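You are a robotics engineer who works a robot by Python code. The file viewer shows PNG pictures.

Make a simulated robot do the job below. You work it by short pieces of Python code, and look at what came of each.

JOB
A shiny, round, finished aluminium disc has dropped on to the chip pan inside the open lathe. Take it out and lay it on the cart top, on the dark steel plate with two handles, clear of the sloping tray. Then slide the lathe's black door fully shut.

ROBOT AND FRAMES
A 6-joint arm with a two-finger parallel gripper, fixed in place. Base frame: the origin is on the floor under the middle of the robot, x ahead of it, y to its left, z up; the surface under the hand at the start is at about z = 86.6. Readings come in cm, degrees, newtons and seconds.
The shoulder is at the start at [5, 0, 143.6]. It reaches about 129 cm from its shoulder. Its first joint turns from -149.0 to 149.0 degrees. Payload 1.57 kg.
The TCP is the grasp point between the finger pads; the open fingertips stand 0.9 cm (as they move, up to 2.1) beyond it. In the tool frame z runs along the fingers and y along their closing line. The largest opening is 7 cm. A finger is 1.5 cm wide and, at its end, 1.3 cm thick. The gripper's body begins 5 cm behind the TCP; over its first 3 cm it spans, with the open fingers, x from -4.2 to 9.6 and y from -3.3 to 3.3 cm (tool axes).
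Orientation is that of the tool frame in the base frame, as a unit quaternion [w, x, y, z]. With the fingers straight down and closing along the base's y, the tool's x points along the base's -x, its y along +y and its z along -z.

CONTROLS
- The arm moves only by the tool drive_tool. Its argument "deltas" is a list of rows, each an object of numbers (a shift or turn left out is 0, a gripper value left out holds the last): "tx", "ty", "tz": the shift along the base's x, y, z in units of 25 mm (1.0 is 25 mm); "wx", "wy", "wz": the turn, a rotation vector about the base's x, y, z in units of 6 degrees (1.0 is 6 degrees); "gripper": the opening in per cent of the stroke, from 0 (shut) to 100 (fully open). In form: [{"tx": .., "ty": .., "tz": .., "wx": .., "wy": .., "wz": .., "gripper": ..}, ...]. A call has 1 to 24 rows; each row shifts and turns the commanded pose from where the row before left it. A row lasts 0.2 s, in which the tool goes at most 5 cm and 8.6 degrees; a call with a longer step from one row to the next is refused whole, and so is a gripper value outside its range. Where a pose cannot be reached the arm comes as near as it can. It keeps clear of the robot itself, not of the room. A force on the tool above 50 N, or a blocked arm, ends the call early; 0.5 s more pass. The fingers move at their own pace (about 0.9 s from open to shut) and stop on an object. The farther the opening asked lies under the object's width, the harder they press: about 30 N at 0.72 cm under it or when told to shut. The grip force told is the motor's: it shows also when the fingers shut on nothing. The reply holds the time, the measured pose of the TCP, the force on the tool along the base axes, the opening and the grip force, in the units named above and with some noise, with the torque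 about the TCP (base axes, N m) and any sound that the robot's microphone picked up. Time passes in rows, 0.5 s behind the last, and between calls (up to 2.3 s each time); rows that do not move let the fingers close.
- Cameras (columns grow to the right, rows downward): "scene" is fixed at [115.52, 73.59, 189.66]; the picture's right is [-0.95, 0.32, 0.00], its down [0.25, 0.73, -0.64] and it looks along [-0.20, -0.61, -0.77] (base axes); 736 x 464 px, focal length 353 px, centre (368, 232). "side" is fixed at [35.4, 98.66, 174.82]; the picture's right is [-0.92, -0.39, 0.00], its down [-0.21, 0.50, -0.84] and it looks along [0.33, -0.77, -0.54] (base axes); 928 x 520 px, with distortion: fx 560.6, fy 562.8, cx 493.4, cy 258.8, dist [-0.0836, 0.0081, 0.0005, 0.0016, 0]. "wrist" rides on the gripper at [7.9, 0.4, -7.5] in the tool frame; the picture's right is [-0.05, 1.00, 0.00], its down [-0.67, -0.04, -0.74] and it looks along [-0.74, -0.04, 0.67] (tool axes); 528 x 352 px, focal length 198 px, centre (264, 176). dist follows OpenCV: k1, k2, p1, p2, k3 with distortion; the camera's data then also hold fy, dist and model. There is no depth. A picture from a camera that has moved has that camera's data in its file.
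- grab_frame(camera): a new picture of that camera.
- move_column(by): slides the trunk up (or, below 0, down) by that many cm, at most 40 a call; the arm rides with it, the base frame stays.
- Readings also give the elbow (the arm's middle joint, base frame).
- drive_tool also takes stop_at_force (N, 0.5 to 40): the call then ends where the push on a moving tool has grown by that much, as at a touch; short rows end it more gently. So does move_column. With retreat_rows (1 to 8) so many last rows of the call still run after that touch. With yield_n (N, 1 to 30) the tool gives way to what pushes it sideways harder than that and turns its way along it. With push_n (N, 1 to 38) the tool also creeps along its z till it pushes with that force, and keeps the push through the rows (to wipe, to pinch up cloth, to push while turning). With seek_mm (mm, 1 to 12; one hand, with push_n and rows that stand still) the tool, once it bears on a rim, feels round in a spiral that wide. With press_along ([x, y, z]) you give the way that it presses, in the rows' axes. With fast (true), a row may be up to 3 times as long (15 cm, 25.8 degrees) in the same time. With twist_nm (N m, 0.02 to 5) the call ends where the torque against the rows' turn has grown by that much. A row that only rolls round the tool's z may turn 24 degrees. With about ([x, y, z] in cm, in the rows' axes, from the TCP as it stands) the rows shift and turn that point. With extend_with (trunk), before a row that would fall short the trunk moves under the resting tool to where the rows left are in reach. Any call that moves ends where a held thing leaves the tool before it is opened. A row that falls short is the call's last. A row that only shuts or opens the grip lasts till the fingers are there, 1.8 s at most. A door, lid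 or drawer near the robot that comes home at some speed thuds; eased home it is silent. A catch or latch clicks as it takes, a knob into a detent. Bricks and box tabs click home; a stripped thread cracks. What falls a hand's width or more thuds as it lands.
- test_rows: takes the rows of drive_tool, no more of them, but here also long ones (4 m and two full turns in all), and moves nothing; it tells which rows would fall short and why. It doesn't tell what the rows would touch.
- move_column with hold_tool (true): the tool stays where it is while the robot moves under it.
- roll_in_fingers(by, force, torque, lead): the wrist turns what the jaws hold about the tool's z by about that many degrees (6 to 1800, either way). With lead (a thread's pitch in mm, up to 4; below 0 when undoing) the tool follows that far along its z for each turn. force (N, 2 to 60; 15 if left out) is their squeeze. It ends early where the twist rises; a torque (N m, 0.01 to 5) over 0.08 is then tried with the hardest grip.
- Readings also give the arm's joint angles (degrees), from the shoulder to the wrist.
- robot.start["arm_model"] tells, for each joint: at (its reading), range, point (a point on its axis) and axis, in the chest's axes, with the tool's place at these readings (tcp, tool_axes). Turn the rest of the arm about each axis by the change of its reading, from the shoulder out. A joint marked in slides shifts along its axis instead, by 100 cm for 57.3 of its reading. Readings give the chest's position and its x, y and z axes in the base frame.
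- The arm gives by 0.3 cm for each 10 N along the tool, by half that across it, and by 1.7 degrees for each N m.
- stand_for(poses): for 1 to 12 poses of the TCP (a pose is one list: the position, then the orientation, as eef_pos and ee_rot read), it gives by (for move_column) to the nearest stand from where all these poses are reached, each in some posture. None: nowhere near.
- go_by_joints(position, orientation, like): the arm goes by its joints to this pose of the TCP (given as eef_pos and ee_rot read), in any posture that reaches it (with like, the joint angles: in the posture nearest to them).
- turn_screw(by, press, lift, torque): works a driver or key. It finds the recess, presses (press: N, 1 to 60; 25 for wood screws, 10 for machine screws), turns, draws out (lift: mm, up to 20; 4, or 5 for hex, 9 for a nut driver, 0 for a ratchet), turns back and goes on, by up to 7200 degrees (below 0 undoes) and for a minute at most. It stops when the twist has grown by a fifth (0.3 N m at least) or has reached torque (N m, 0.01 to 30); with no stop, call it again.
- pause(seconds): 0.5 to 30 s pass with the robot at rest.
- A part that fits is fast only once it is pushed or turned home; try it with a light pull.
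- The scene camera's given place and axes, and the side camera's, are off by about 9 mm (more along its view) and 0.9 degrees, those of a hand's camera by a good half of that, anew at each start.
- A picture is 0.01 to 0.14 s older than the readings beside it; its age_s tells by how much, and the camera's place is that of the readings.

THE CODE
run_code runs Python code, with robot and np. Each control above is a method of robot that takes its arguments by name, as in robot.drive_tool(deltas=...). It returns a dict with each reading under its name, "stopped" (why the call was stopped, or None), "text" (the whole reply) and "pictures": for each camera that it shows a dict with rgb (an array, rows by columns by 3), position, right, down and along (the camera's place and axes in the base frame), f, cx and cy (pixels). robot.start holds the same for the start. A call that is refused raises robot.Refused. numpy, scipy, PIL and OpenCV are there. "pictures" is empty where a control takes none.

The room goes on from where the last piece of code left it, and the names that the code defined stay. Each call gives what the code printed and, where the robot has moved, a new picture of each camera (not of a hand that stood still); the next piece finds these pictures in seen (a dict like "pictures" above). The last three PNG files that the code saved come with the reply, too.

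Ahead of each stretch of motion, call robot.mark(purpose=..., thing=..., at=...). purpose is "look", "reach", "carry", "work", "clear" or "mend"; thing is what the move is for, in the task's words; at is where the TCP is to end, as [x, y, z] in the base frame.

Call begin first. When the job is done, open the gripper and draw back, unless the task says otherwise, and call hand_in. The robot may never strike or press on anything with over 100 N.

Request:
begin()

```text
The code runs in /workdir/runs/start0.
time_s: 0.0
eef_pos: [47.18, -59.34, 125.02]
ee_rot: [0.0, 0.0, 1.0, 0.001]
wrist_force: [0.0, -1.1, -0.3]
wrist_torque: [0.02, -0.06, 0.0]
finger_gap: 6.96
gripper_force: 0.2
joint angles: [54.6, 0.0, 7.1, 7.1, 0.0, -90.0, -54.6]
elbow: [41.46, -51.0, 143.7]
trunk travel left (down, up): [-93.1, 3.9]
chest position: [-0.01, -0.02, 143.57]
chest axes: [[1.0, 0.0, 0.0], [0.0, 1.0, 0.0], [0.0, 0.0, 1.0]]
at 0 s; pictures: scene, wrist, side
```

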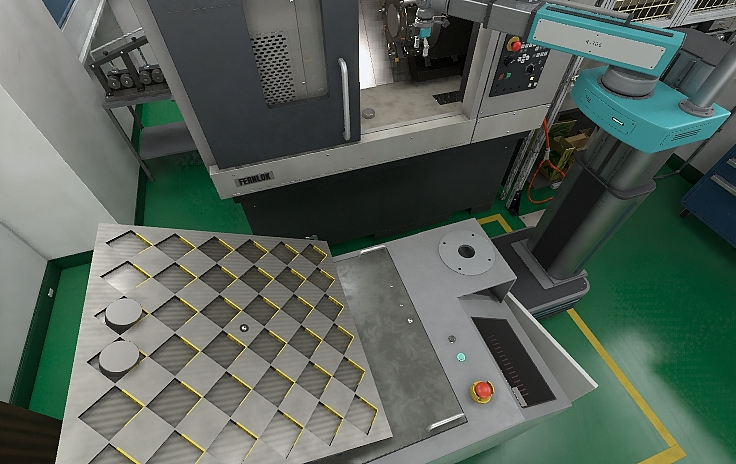

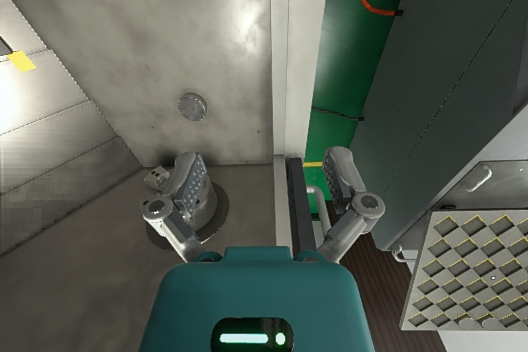

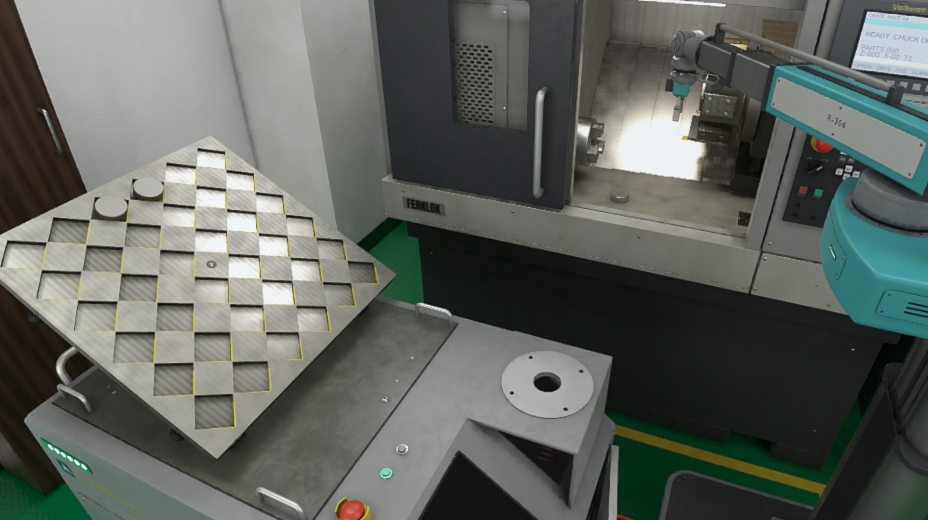

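```python
import numpy as np, cv2
from PIL import Image
s=robot.start
for k,v in s.items():
    if k not in('pictures',): print(k, v)
P=s['pictures']
for c,p in P.items():
    print(c,{k:(v if k!='rgb' else v.shape) for k,v in p.items()})
def up(p,name,box=None,k=3):
    im=Image.fromarray(p['rgb'])
    if box: im=im.crop(box)
    im=im.resize((int(im.width*k),int(im.height*k)),Image.LANCZOS); im.save(name)
up(P['scene'],'a.png',(260,0,600,230),4)
up(P['side'],'b.png',(480,0,928,300),3)
up(P['wrist'],'c.png',None,2.5)
```

```text
stopped None
text time_s: 0.0
eef_pos: [47.18, -59.34, 125.02]
ee_rot: [0.0, 0.0, 1.0, 0.001]
wrist_force: [0.0, -1.1, -0.3]
wrist_torque: [0.02, -0.06, 0.0]
finger_gap: 6.96
gripper_force: 0.2
joint angles: [54.6, 0.0, 7.1, 7.1, 0.0, -90.0, -54.6]
elbow: [41.46, -51.0, 143.7]
trunk travel left (down, up): [-93.1, 3.9]
chest position: [-0.01, -0.02, 143.57]
chest axes: [[1.0, 0.0, 0.0], [0.0, 1.0, 0.0], [0.0, 0.0, 1.0]]
time_s 0.0
eef_pos [47.18, -59.34, 125.02]
ee_rot [0.0, 0.0, 1.0, 0.001]
wrist_force [0.0, -1.1, -0.3]
wrist_torque [0.02, -0.06, 0.0]
finger_gap 6.96
gripper_force 0.2
joint angles [54.6, 0.0, 7.1, 7.1, 0.0, -90.0, -54.6]
elbow [41.46, -51.0, 143.7]
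trunk travel left (down, up) [-93.1, 3.9]
chest position [-0.01, -0.02, 143.57]
chest axes [[1.0, 0.0, 0.0], [0.0, 1.0, 0.0], [0.0, 0.0, 1.0]]
arm_model {'at': [54.56, 0.0, 7.11, 7.11, 0.0, -90.0, -54.57], 'range': [[-147.0, 147.0], [0.0, 0.0], [0.0, 18.0], [0.0, 18.0], [-164.0, 164.0], [-115.0, 115.0], [-172.0, 172.0]], 'point': [[5.0, 0.0, -10.98], [5.0, 0.0, 0.02], [33.06, -39.44, 0.02], [41.41, -51.17, 0.02], [41.41, -51.17, 0.02], [47.21, -59.32, 0.02], [47.21, -59.32, -6.48]], 'axis': [[0.0, 0.0, -1.0], [0.0, 0.0, 0.0], [0.5798, -0.8148, 0.0001], [0.5798, -0.8148, 0.0001], [0.5798, -0.8148, 0.0001], [-0.8148, -0.5798, 0.0001], [0.0, 0.0, -1.0]], 'slides': [False, False, True, True, False, False, False], 'tcp': [47.21, -59.32, -18.59], 'tool_axes': [[-1.0, 0.0, 0.0], [0.0, 1.0, 0.0], [0.0, 0.0, -1.0]]}
scene {'position': array([115.52,  73.59, 189.66]), 'right': array([-0.9473,  0.3203,  0.    ]), 'down': array([ 0.2461,  0.728 , -0.6398]), 'along': array([-0.2049, -0.6061, -0.7685]), 'f': 352.6, 'cx': 368.0, 'cy': 232.0, 'age_s': 0.101, 'rgb': (464, 736, 3)}
wrist {'position': array([ 39.19, -58.91, 132.49]), 'right': array([5.420e-02, 9.985e-01, 2.000e-04]), 'down': array([ 0.6666, -0.0363,  0.7445]), 'along': array([ 0.7435, -0.0402, -0.6675]), 'f': 197.6, 'cx': 264.0, 'cy': 176.0, 'age_s': 0.112, 'rgb': (352, 528, 3)}
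side {'position': array([ 35.4 ,  98.66, 174.82]), 'right': array([-0.9202, -0.3914,  0.    ]), 'down': array([-0.2132,  0.5012, -0.8387]), 'along': array([ 0.3283, -0.7717, -0.5447]), 'f': 560.6, 'cx': 493.4, 'cy': 258.8, 'fy': 562.8, 'dist': array([-0.0836,  0.0081,  0.0005,  0.0016,  0.    ]), 'model': 'radial', 'age_s': 0.128, 'rgb': (520, 928, 3)}
at 0 s; pictures: a.png, b.png, c.png
```

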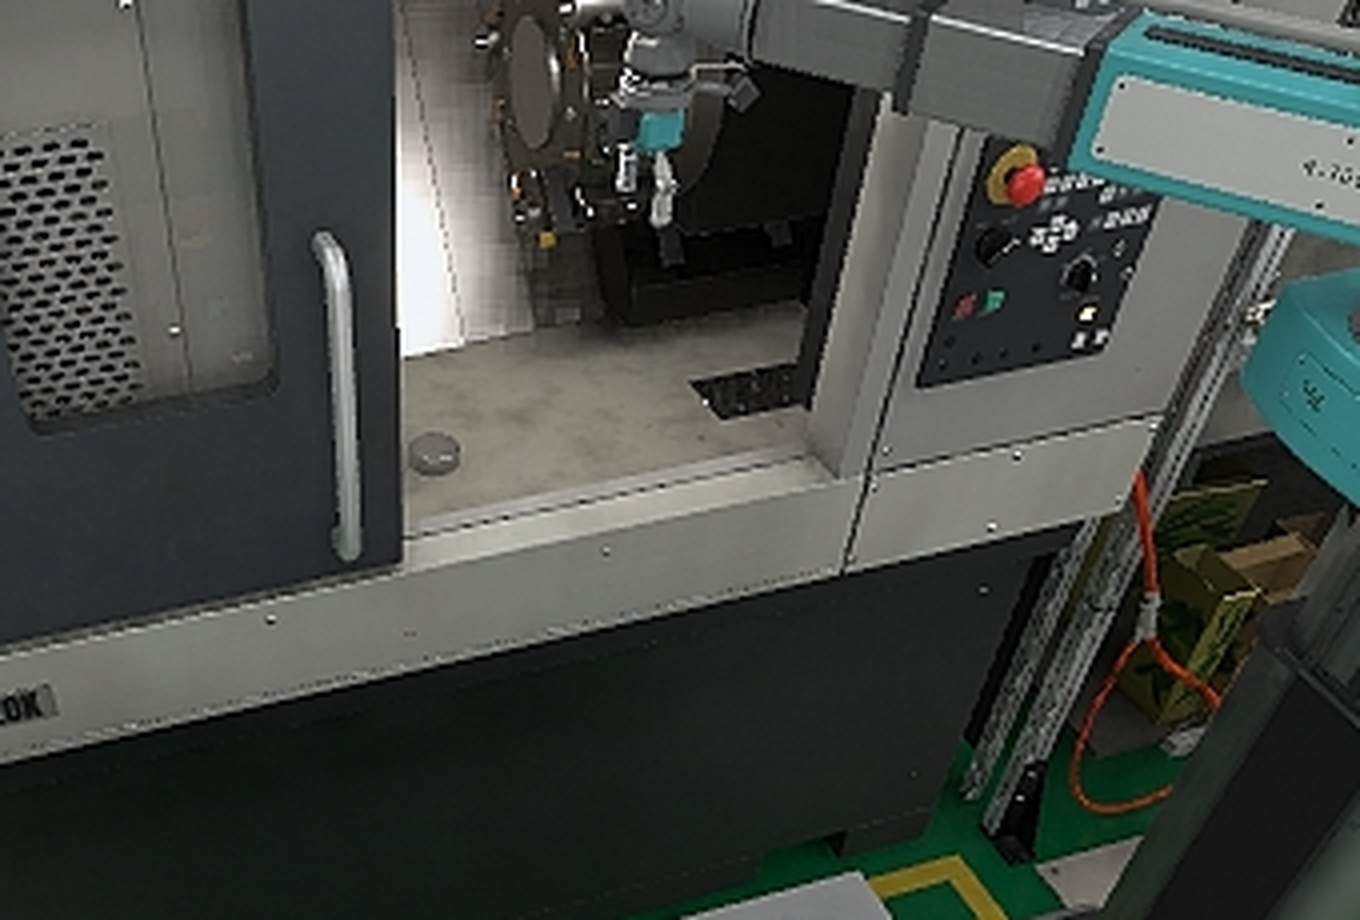

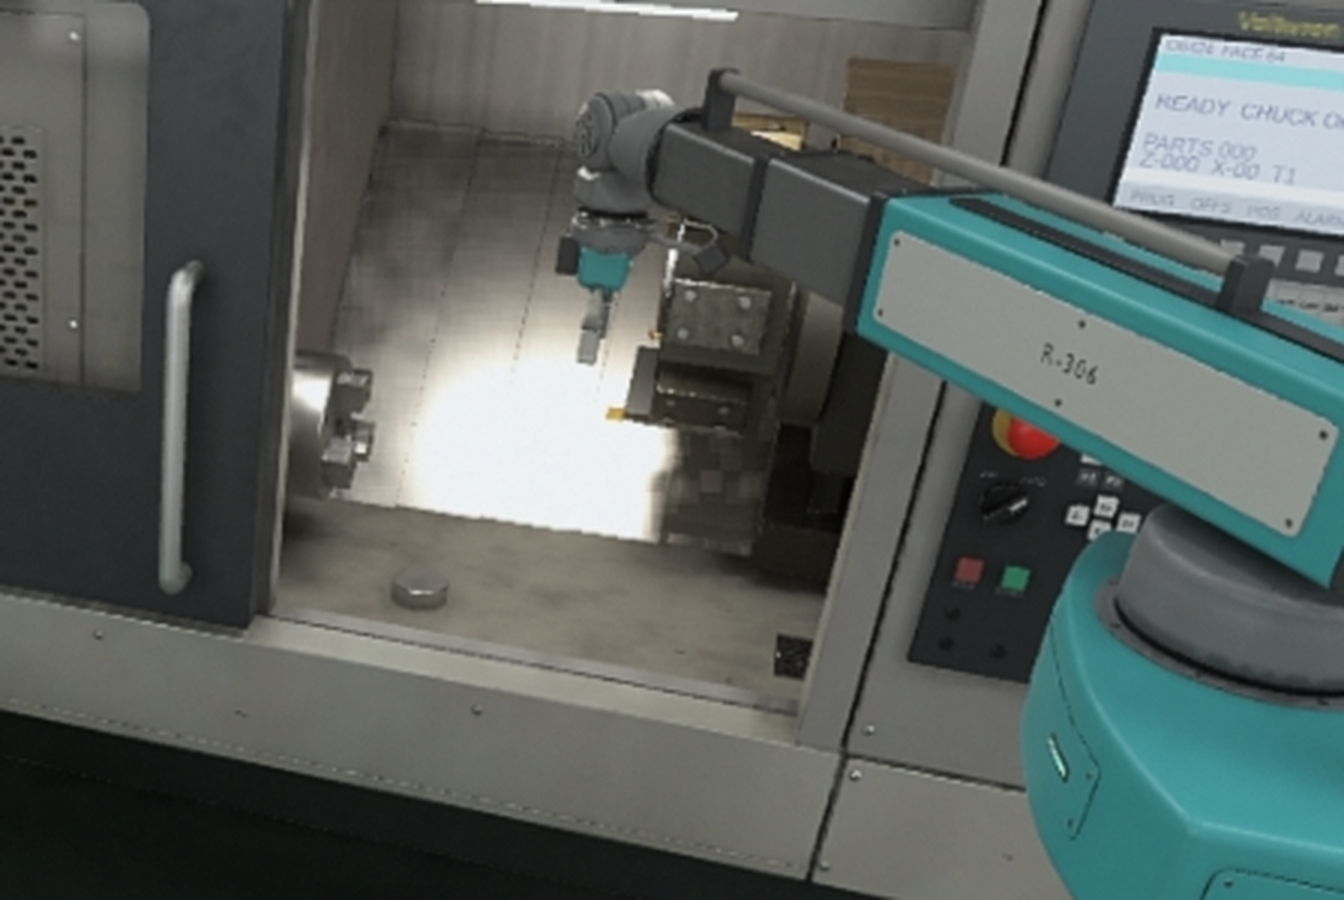

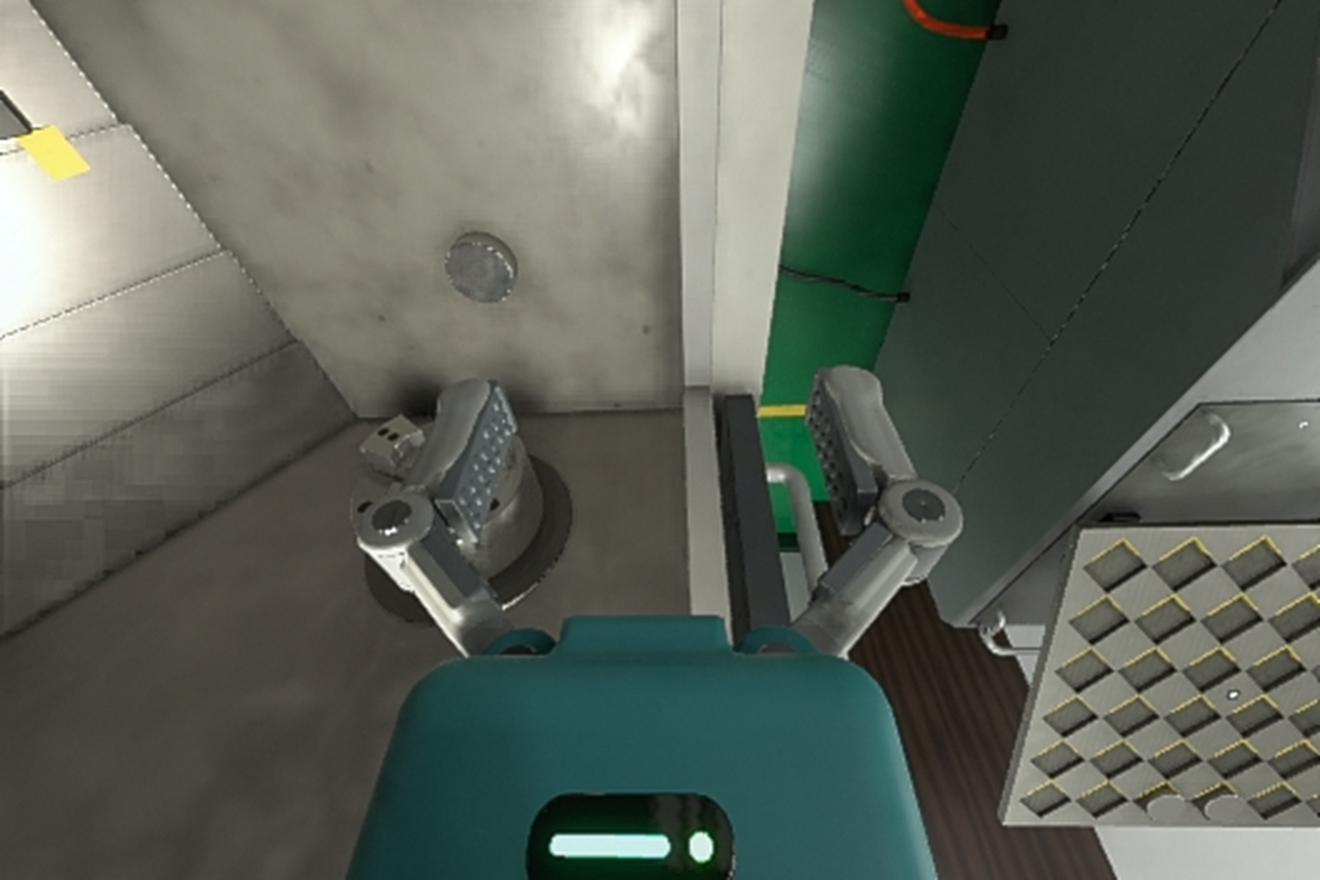

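```python
def ray(p,u,v):
    fy=p.get('fy',p['f'])
    if 'dist' in p:
        K=np.array([[p['f'],0,p['cx']],[0,fy,p['cy']],[0,0,1]])
        x,y=cv2.undistortPoints(np.array([[[u,v]]],float),K,np.array(p['dist'],float))[0,0]
    else:
        x,y=(u-p['cx'])/p['f'],(v-p['cy'])/fy
    d=np.array(p['along'])+x*np.array(p['right'])+y*np.array(p['down'])
    return np.array(p['position'],float),d/np.linalg.norm(d)
def proj(p,X):
    X=np.array(X,float)-p['position']
    c=np.array([X@p['right'],X@p['down'],X@p['along']])
    fy=p.get('fy',p['f'])
    K=np.array([[p['f'],0,p['cx']],[0,fy,p['cy']],[0,0,1]])
    return cv2.projectPoints(c[None],np.zeros(3),np.zeros(3),K,np.array(p.get('dist',np.zeros(5)),float))[0][0,0]
def tri(obs):
    A=np.zeros((3,3));b=np.zeros(3);R=[]
    for p,u,v in obs:
        o,d=ray(p,u,v);M=np.eye(3)-np.outer(d,d);A+=M;b+=M@o;R.append((o,M))
    X=np.linalg.solve(A,b)
    return X.round(2),[round(float(np.linalg.norm(M@(X-o))),2) for o,M in R]
def onp(p,u,v,ax,val):
    o,d=ray(p,u,v);return (o+d*(val-o[ax])/d[ax]).round(2)
S,W,D=P['scene'],P['wrist'],P['side']
def grid(p,name,box,k=8,step=10):
    im=np.array(Image.fromarray(p['rgb']).crop(box).resize((int((box[2]-box[0])*k),int((box[3]-box[1])*k)),Image.BICUBIC)).copy()
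    for u in range((box[0]//step+1)*step,box[2],step):
        x=int((u-box[0]+.5)*k);cv2.line(im,(x,0),(x,10),(255,255,0),1);cv2.putText(im,str(u),(x-12,22),0,.4,(255,255,0),1)
        for v in range((box[1]//step+1)*step,box[3],step):
            cv2.circle(im,(x,int((v-box[1]+.5)*k)),1,(255,0,0),-1)
    for v in range((box[1]//step+1)*step,box[3],step):
        y=int((v-box[1]+.5)*k);cv2.line(im,(0,y),(10,y),(255,255,0),1);cv2.putText(im,str(v),(12,y+4),0,.4,(255,255,0),1)
    Image.fromarray(im).save(name)
print('disc',tri([(S,368.4,112.3),(D,619.5,194.3),(W,191.8,107)]))
print('disc2',tri([(D,619.5,194.3),(W,191.8,107)]),tri([(S,368.4,112.3),(W,191.8,107)]),tri([(S,368.4,112.3),(D,619.5,194.3)]))
print('tcp',proj(S,s['eef_pos']),proj(D,s['eef_pos']),proj(W,s['eef_pos']))
grid(S,'a.png',(320,0,490,150),7)
grid(D,'b.png',(510,60,700,230),7)
grid(W,'c.png',(150,60,370,260),6)
```

```text
disc (array([ 63.08, -78.14,  89.43]), [1.89, 0.85, 1.24])
disc2 (array([ 62.91, -77.63,  88.53]), [0.4, 0.4]) (array([ 62.87, -77.97,  90.3 ]), [1.5, 1.5]) (array([ 63.31, -80.63,  88.59]), [1.21, 1.21])
tcp [422.17054284  55.42854233] [677.92244548 113.92942611] [264.03988445 172.03372754]
at 0 s; pictures: a.png, b.png, c.png
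```

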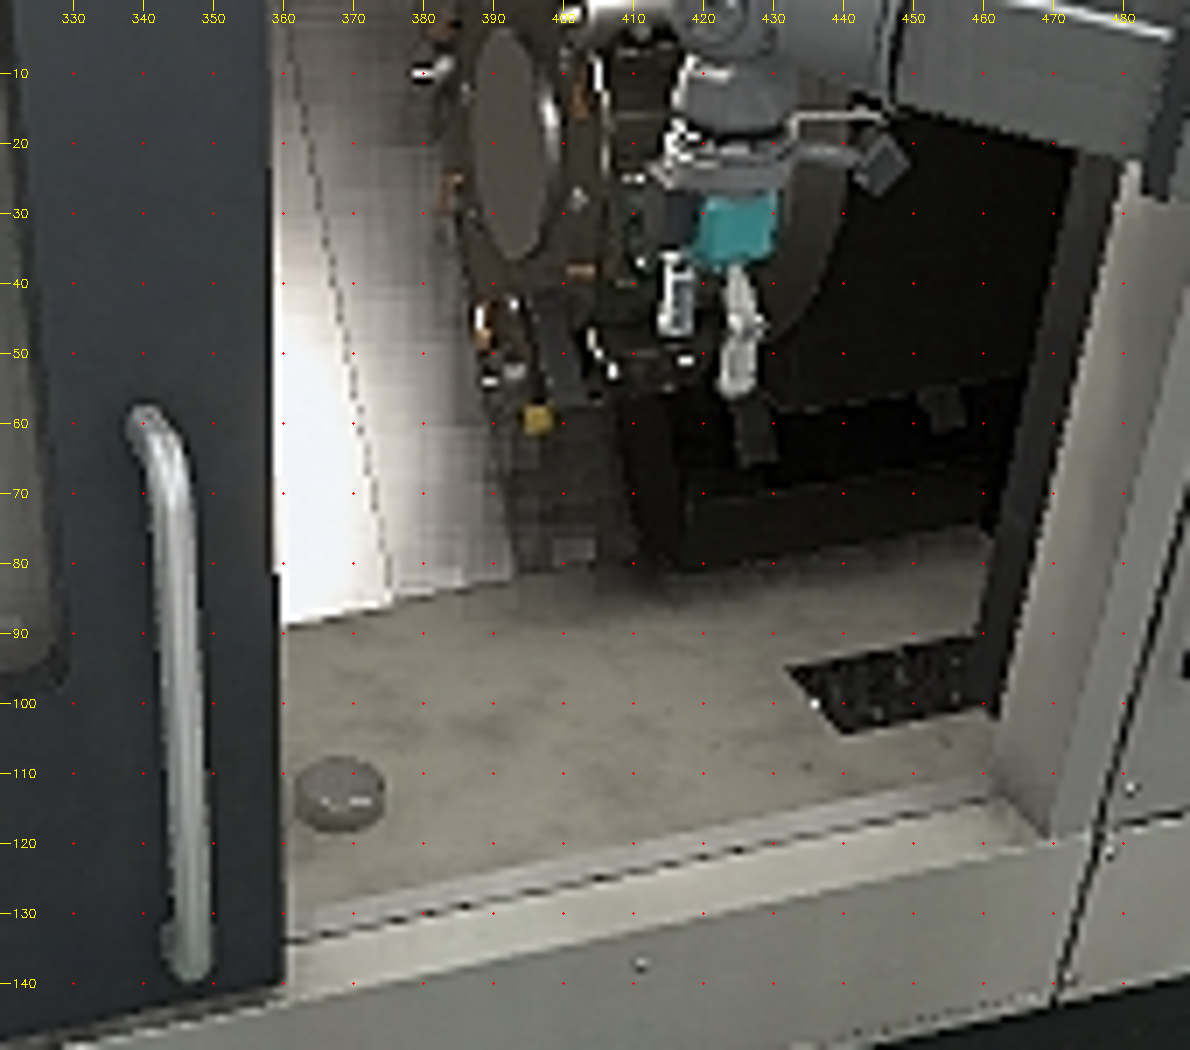

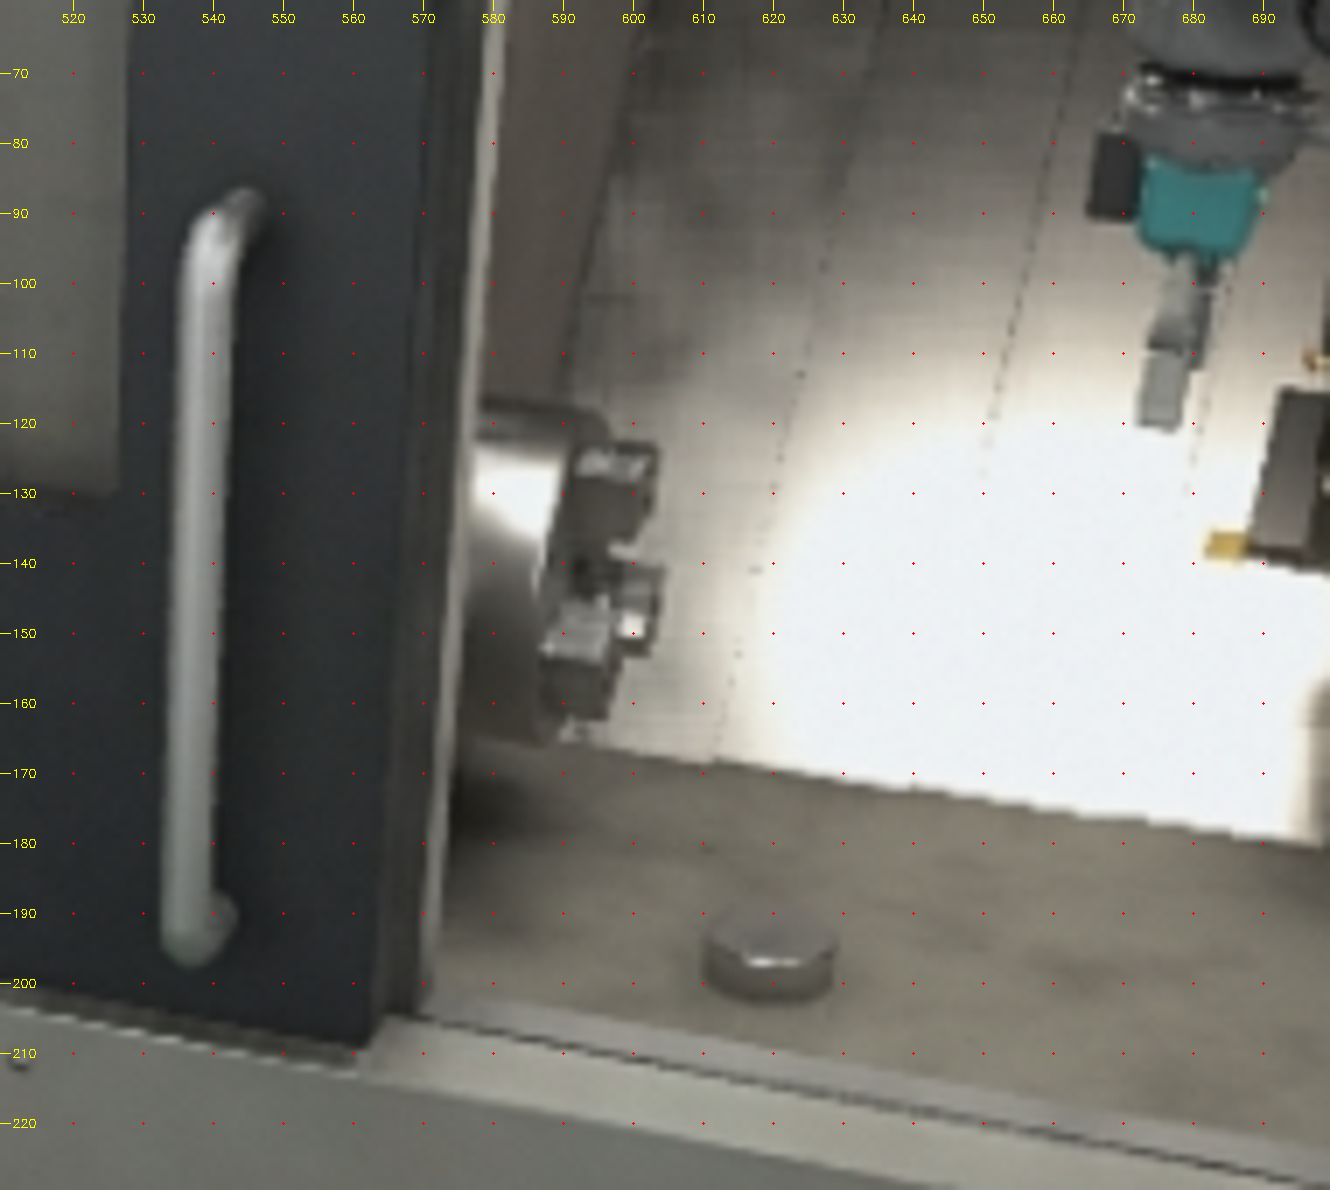

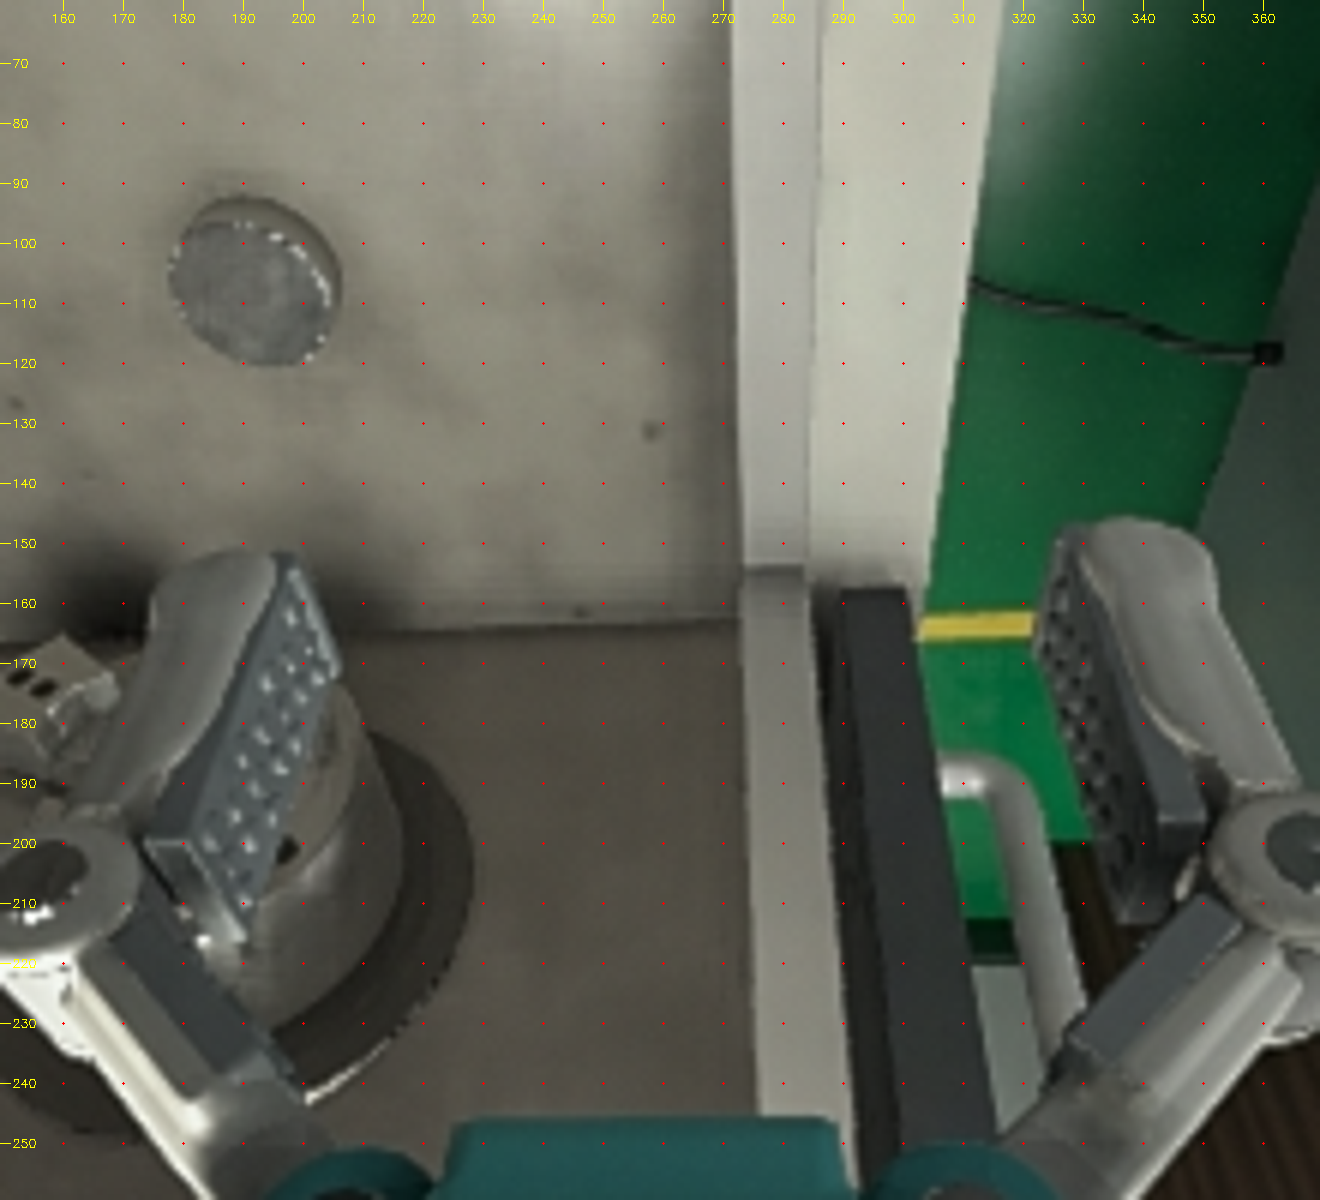

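```python
grid(S,'a.png',(290,220,530,464),5,20)
grid(D,'b.png',(180,240,500,520),4,20)
grid(W,'c.png',(370,140,528,352),6,10)
```

```text
at 0 s; pictures: a.png, b.png, c.png
```

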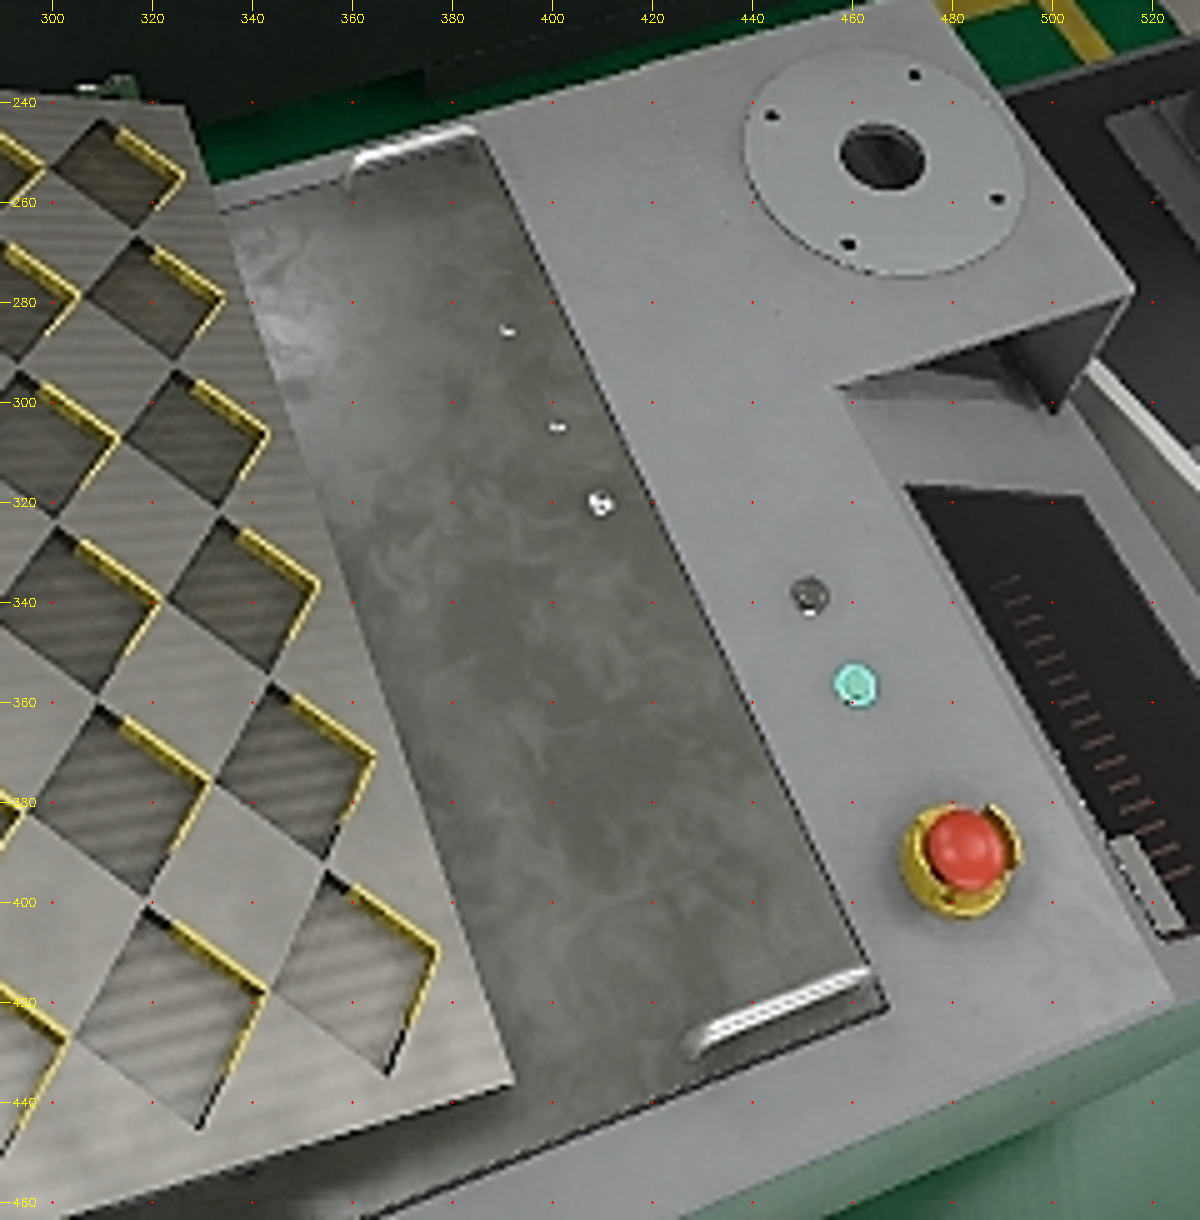

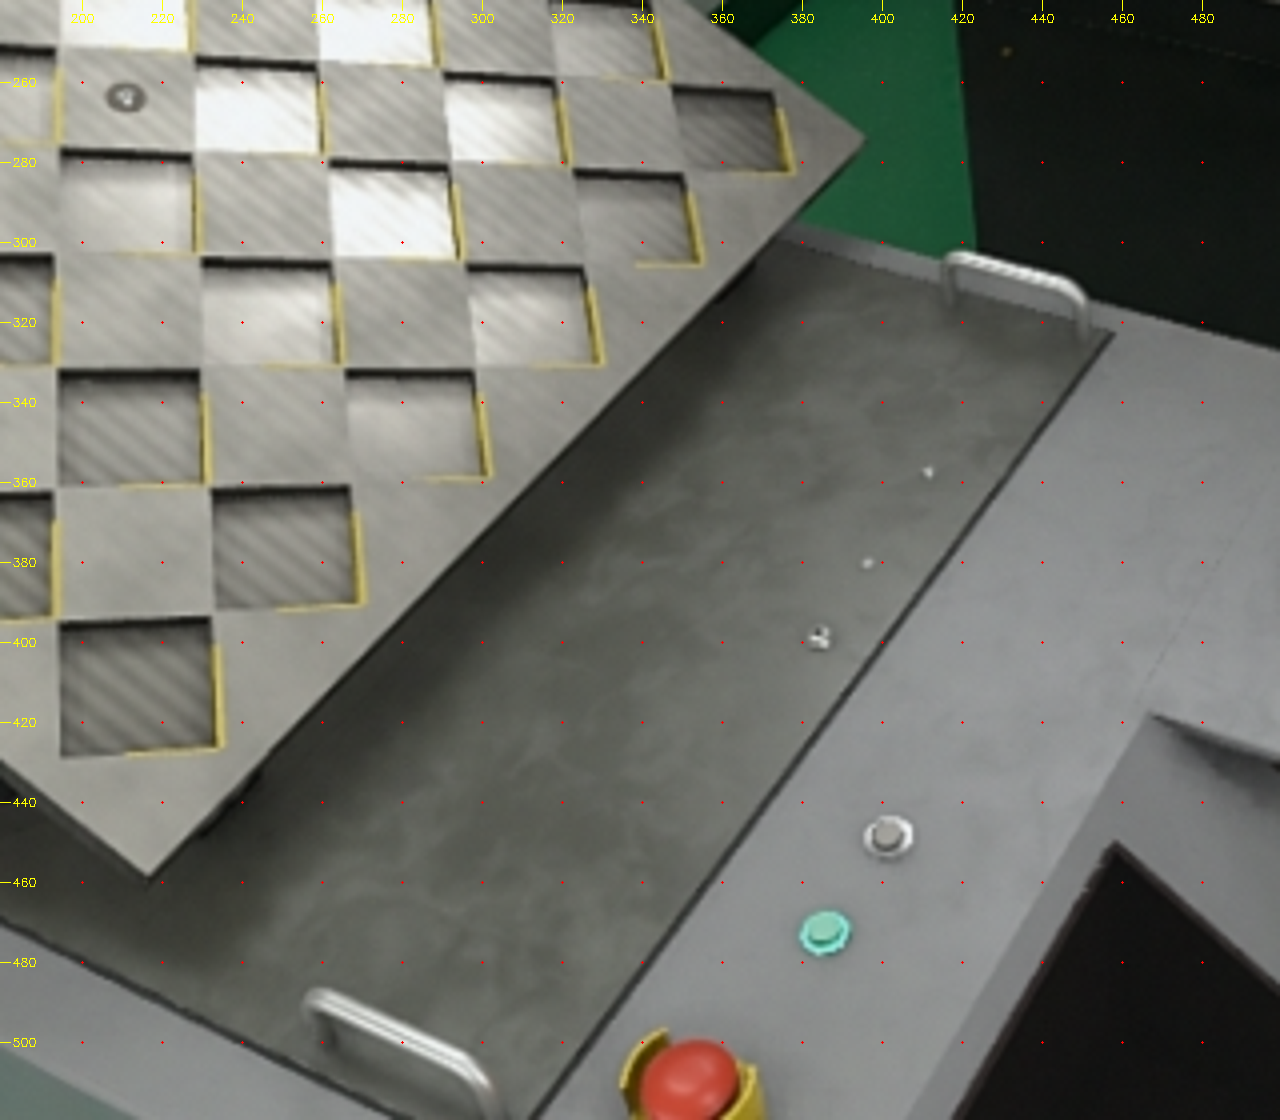

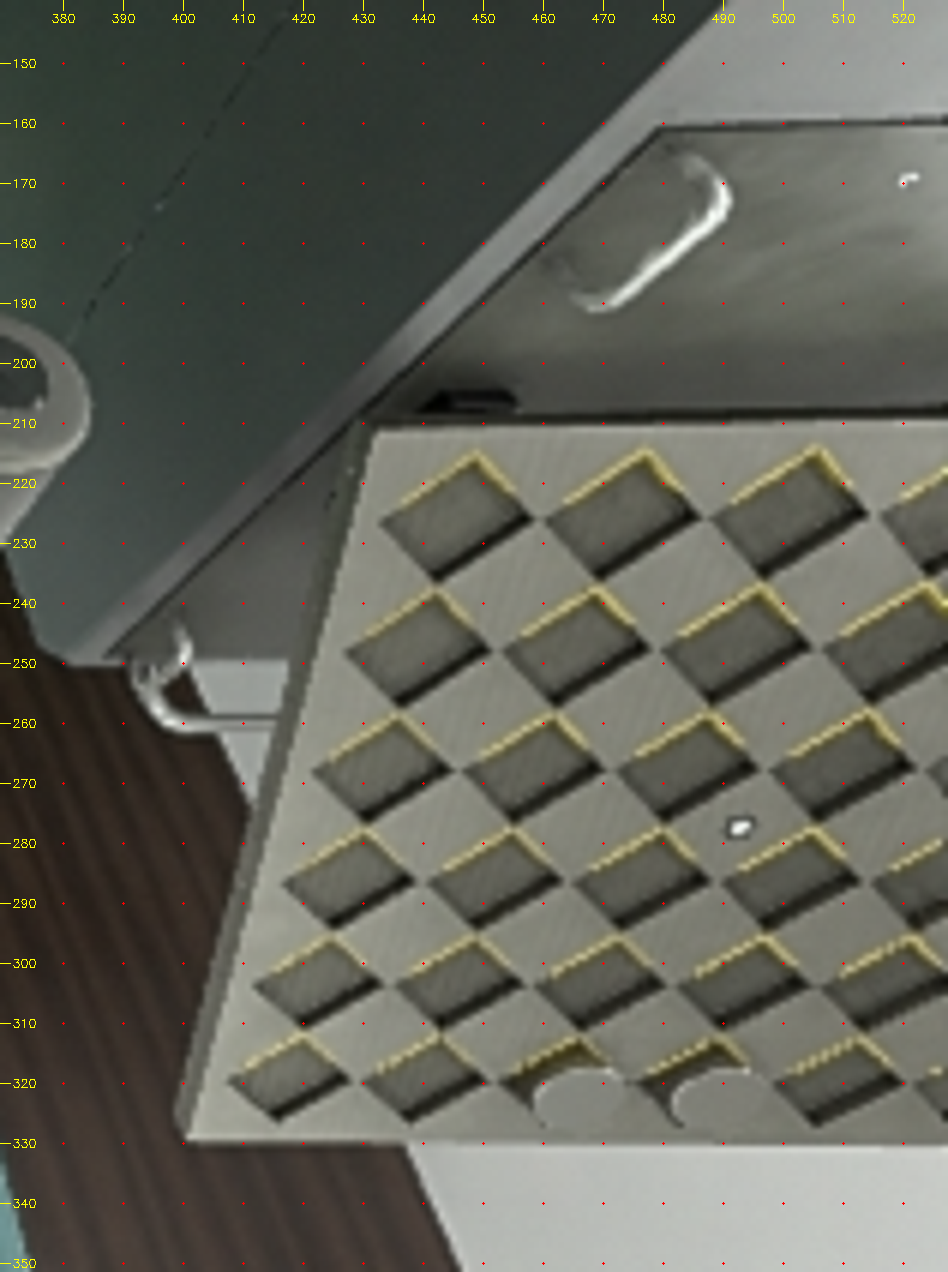

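```python
grid(S,'a.png',(40,200,400,464),4,20)
grid(D,'b.png',(0,120,420,470),3.3,20)
grid(D,'c.png',(660,0,928,310),4.5,20)
```

```text
at 0 s; pictures: a.png, b.png, c.png
```

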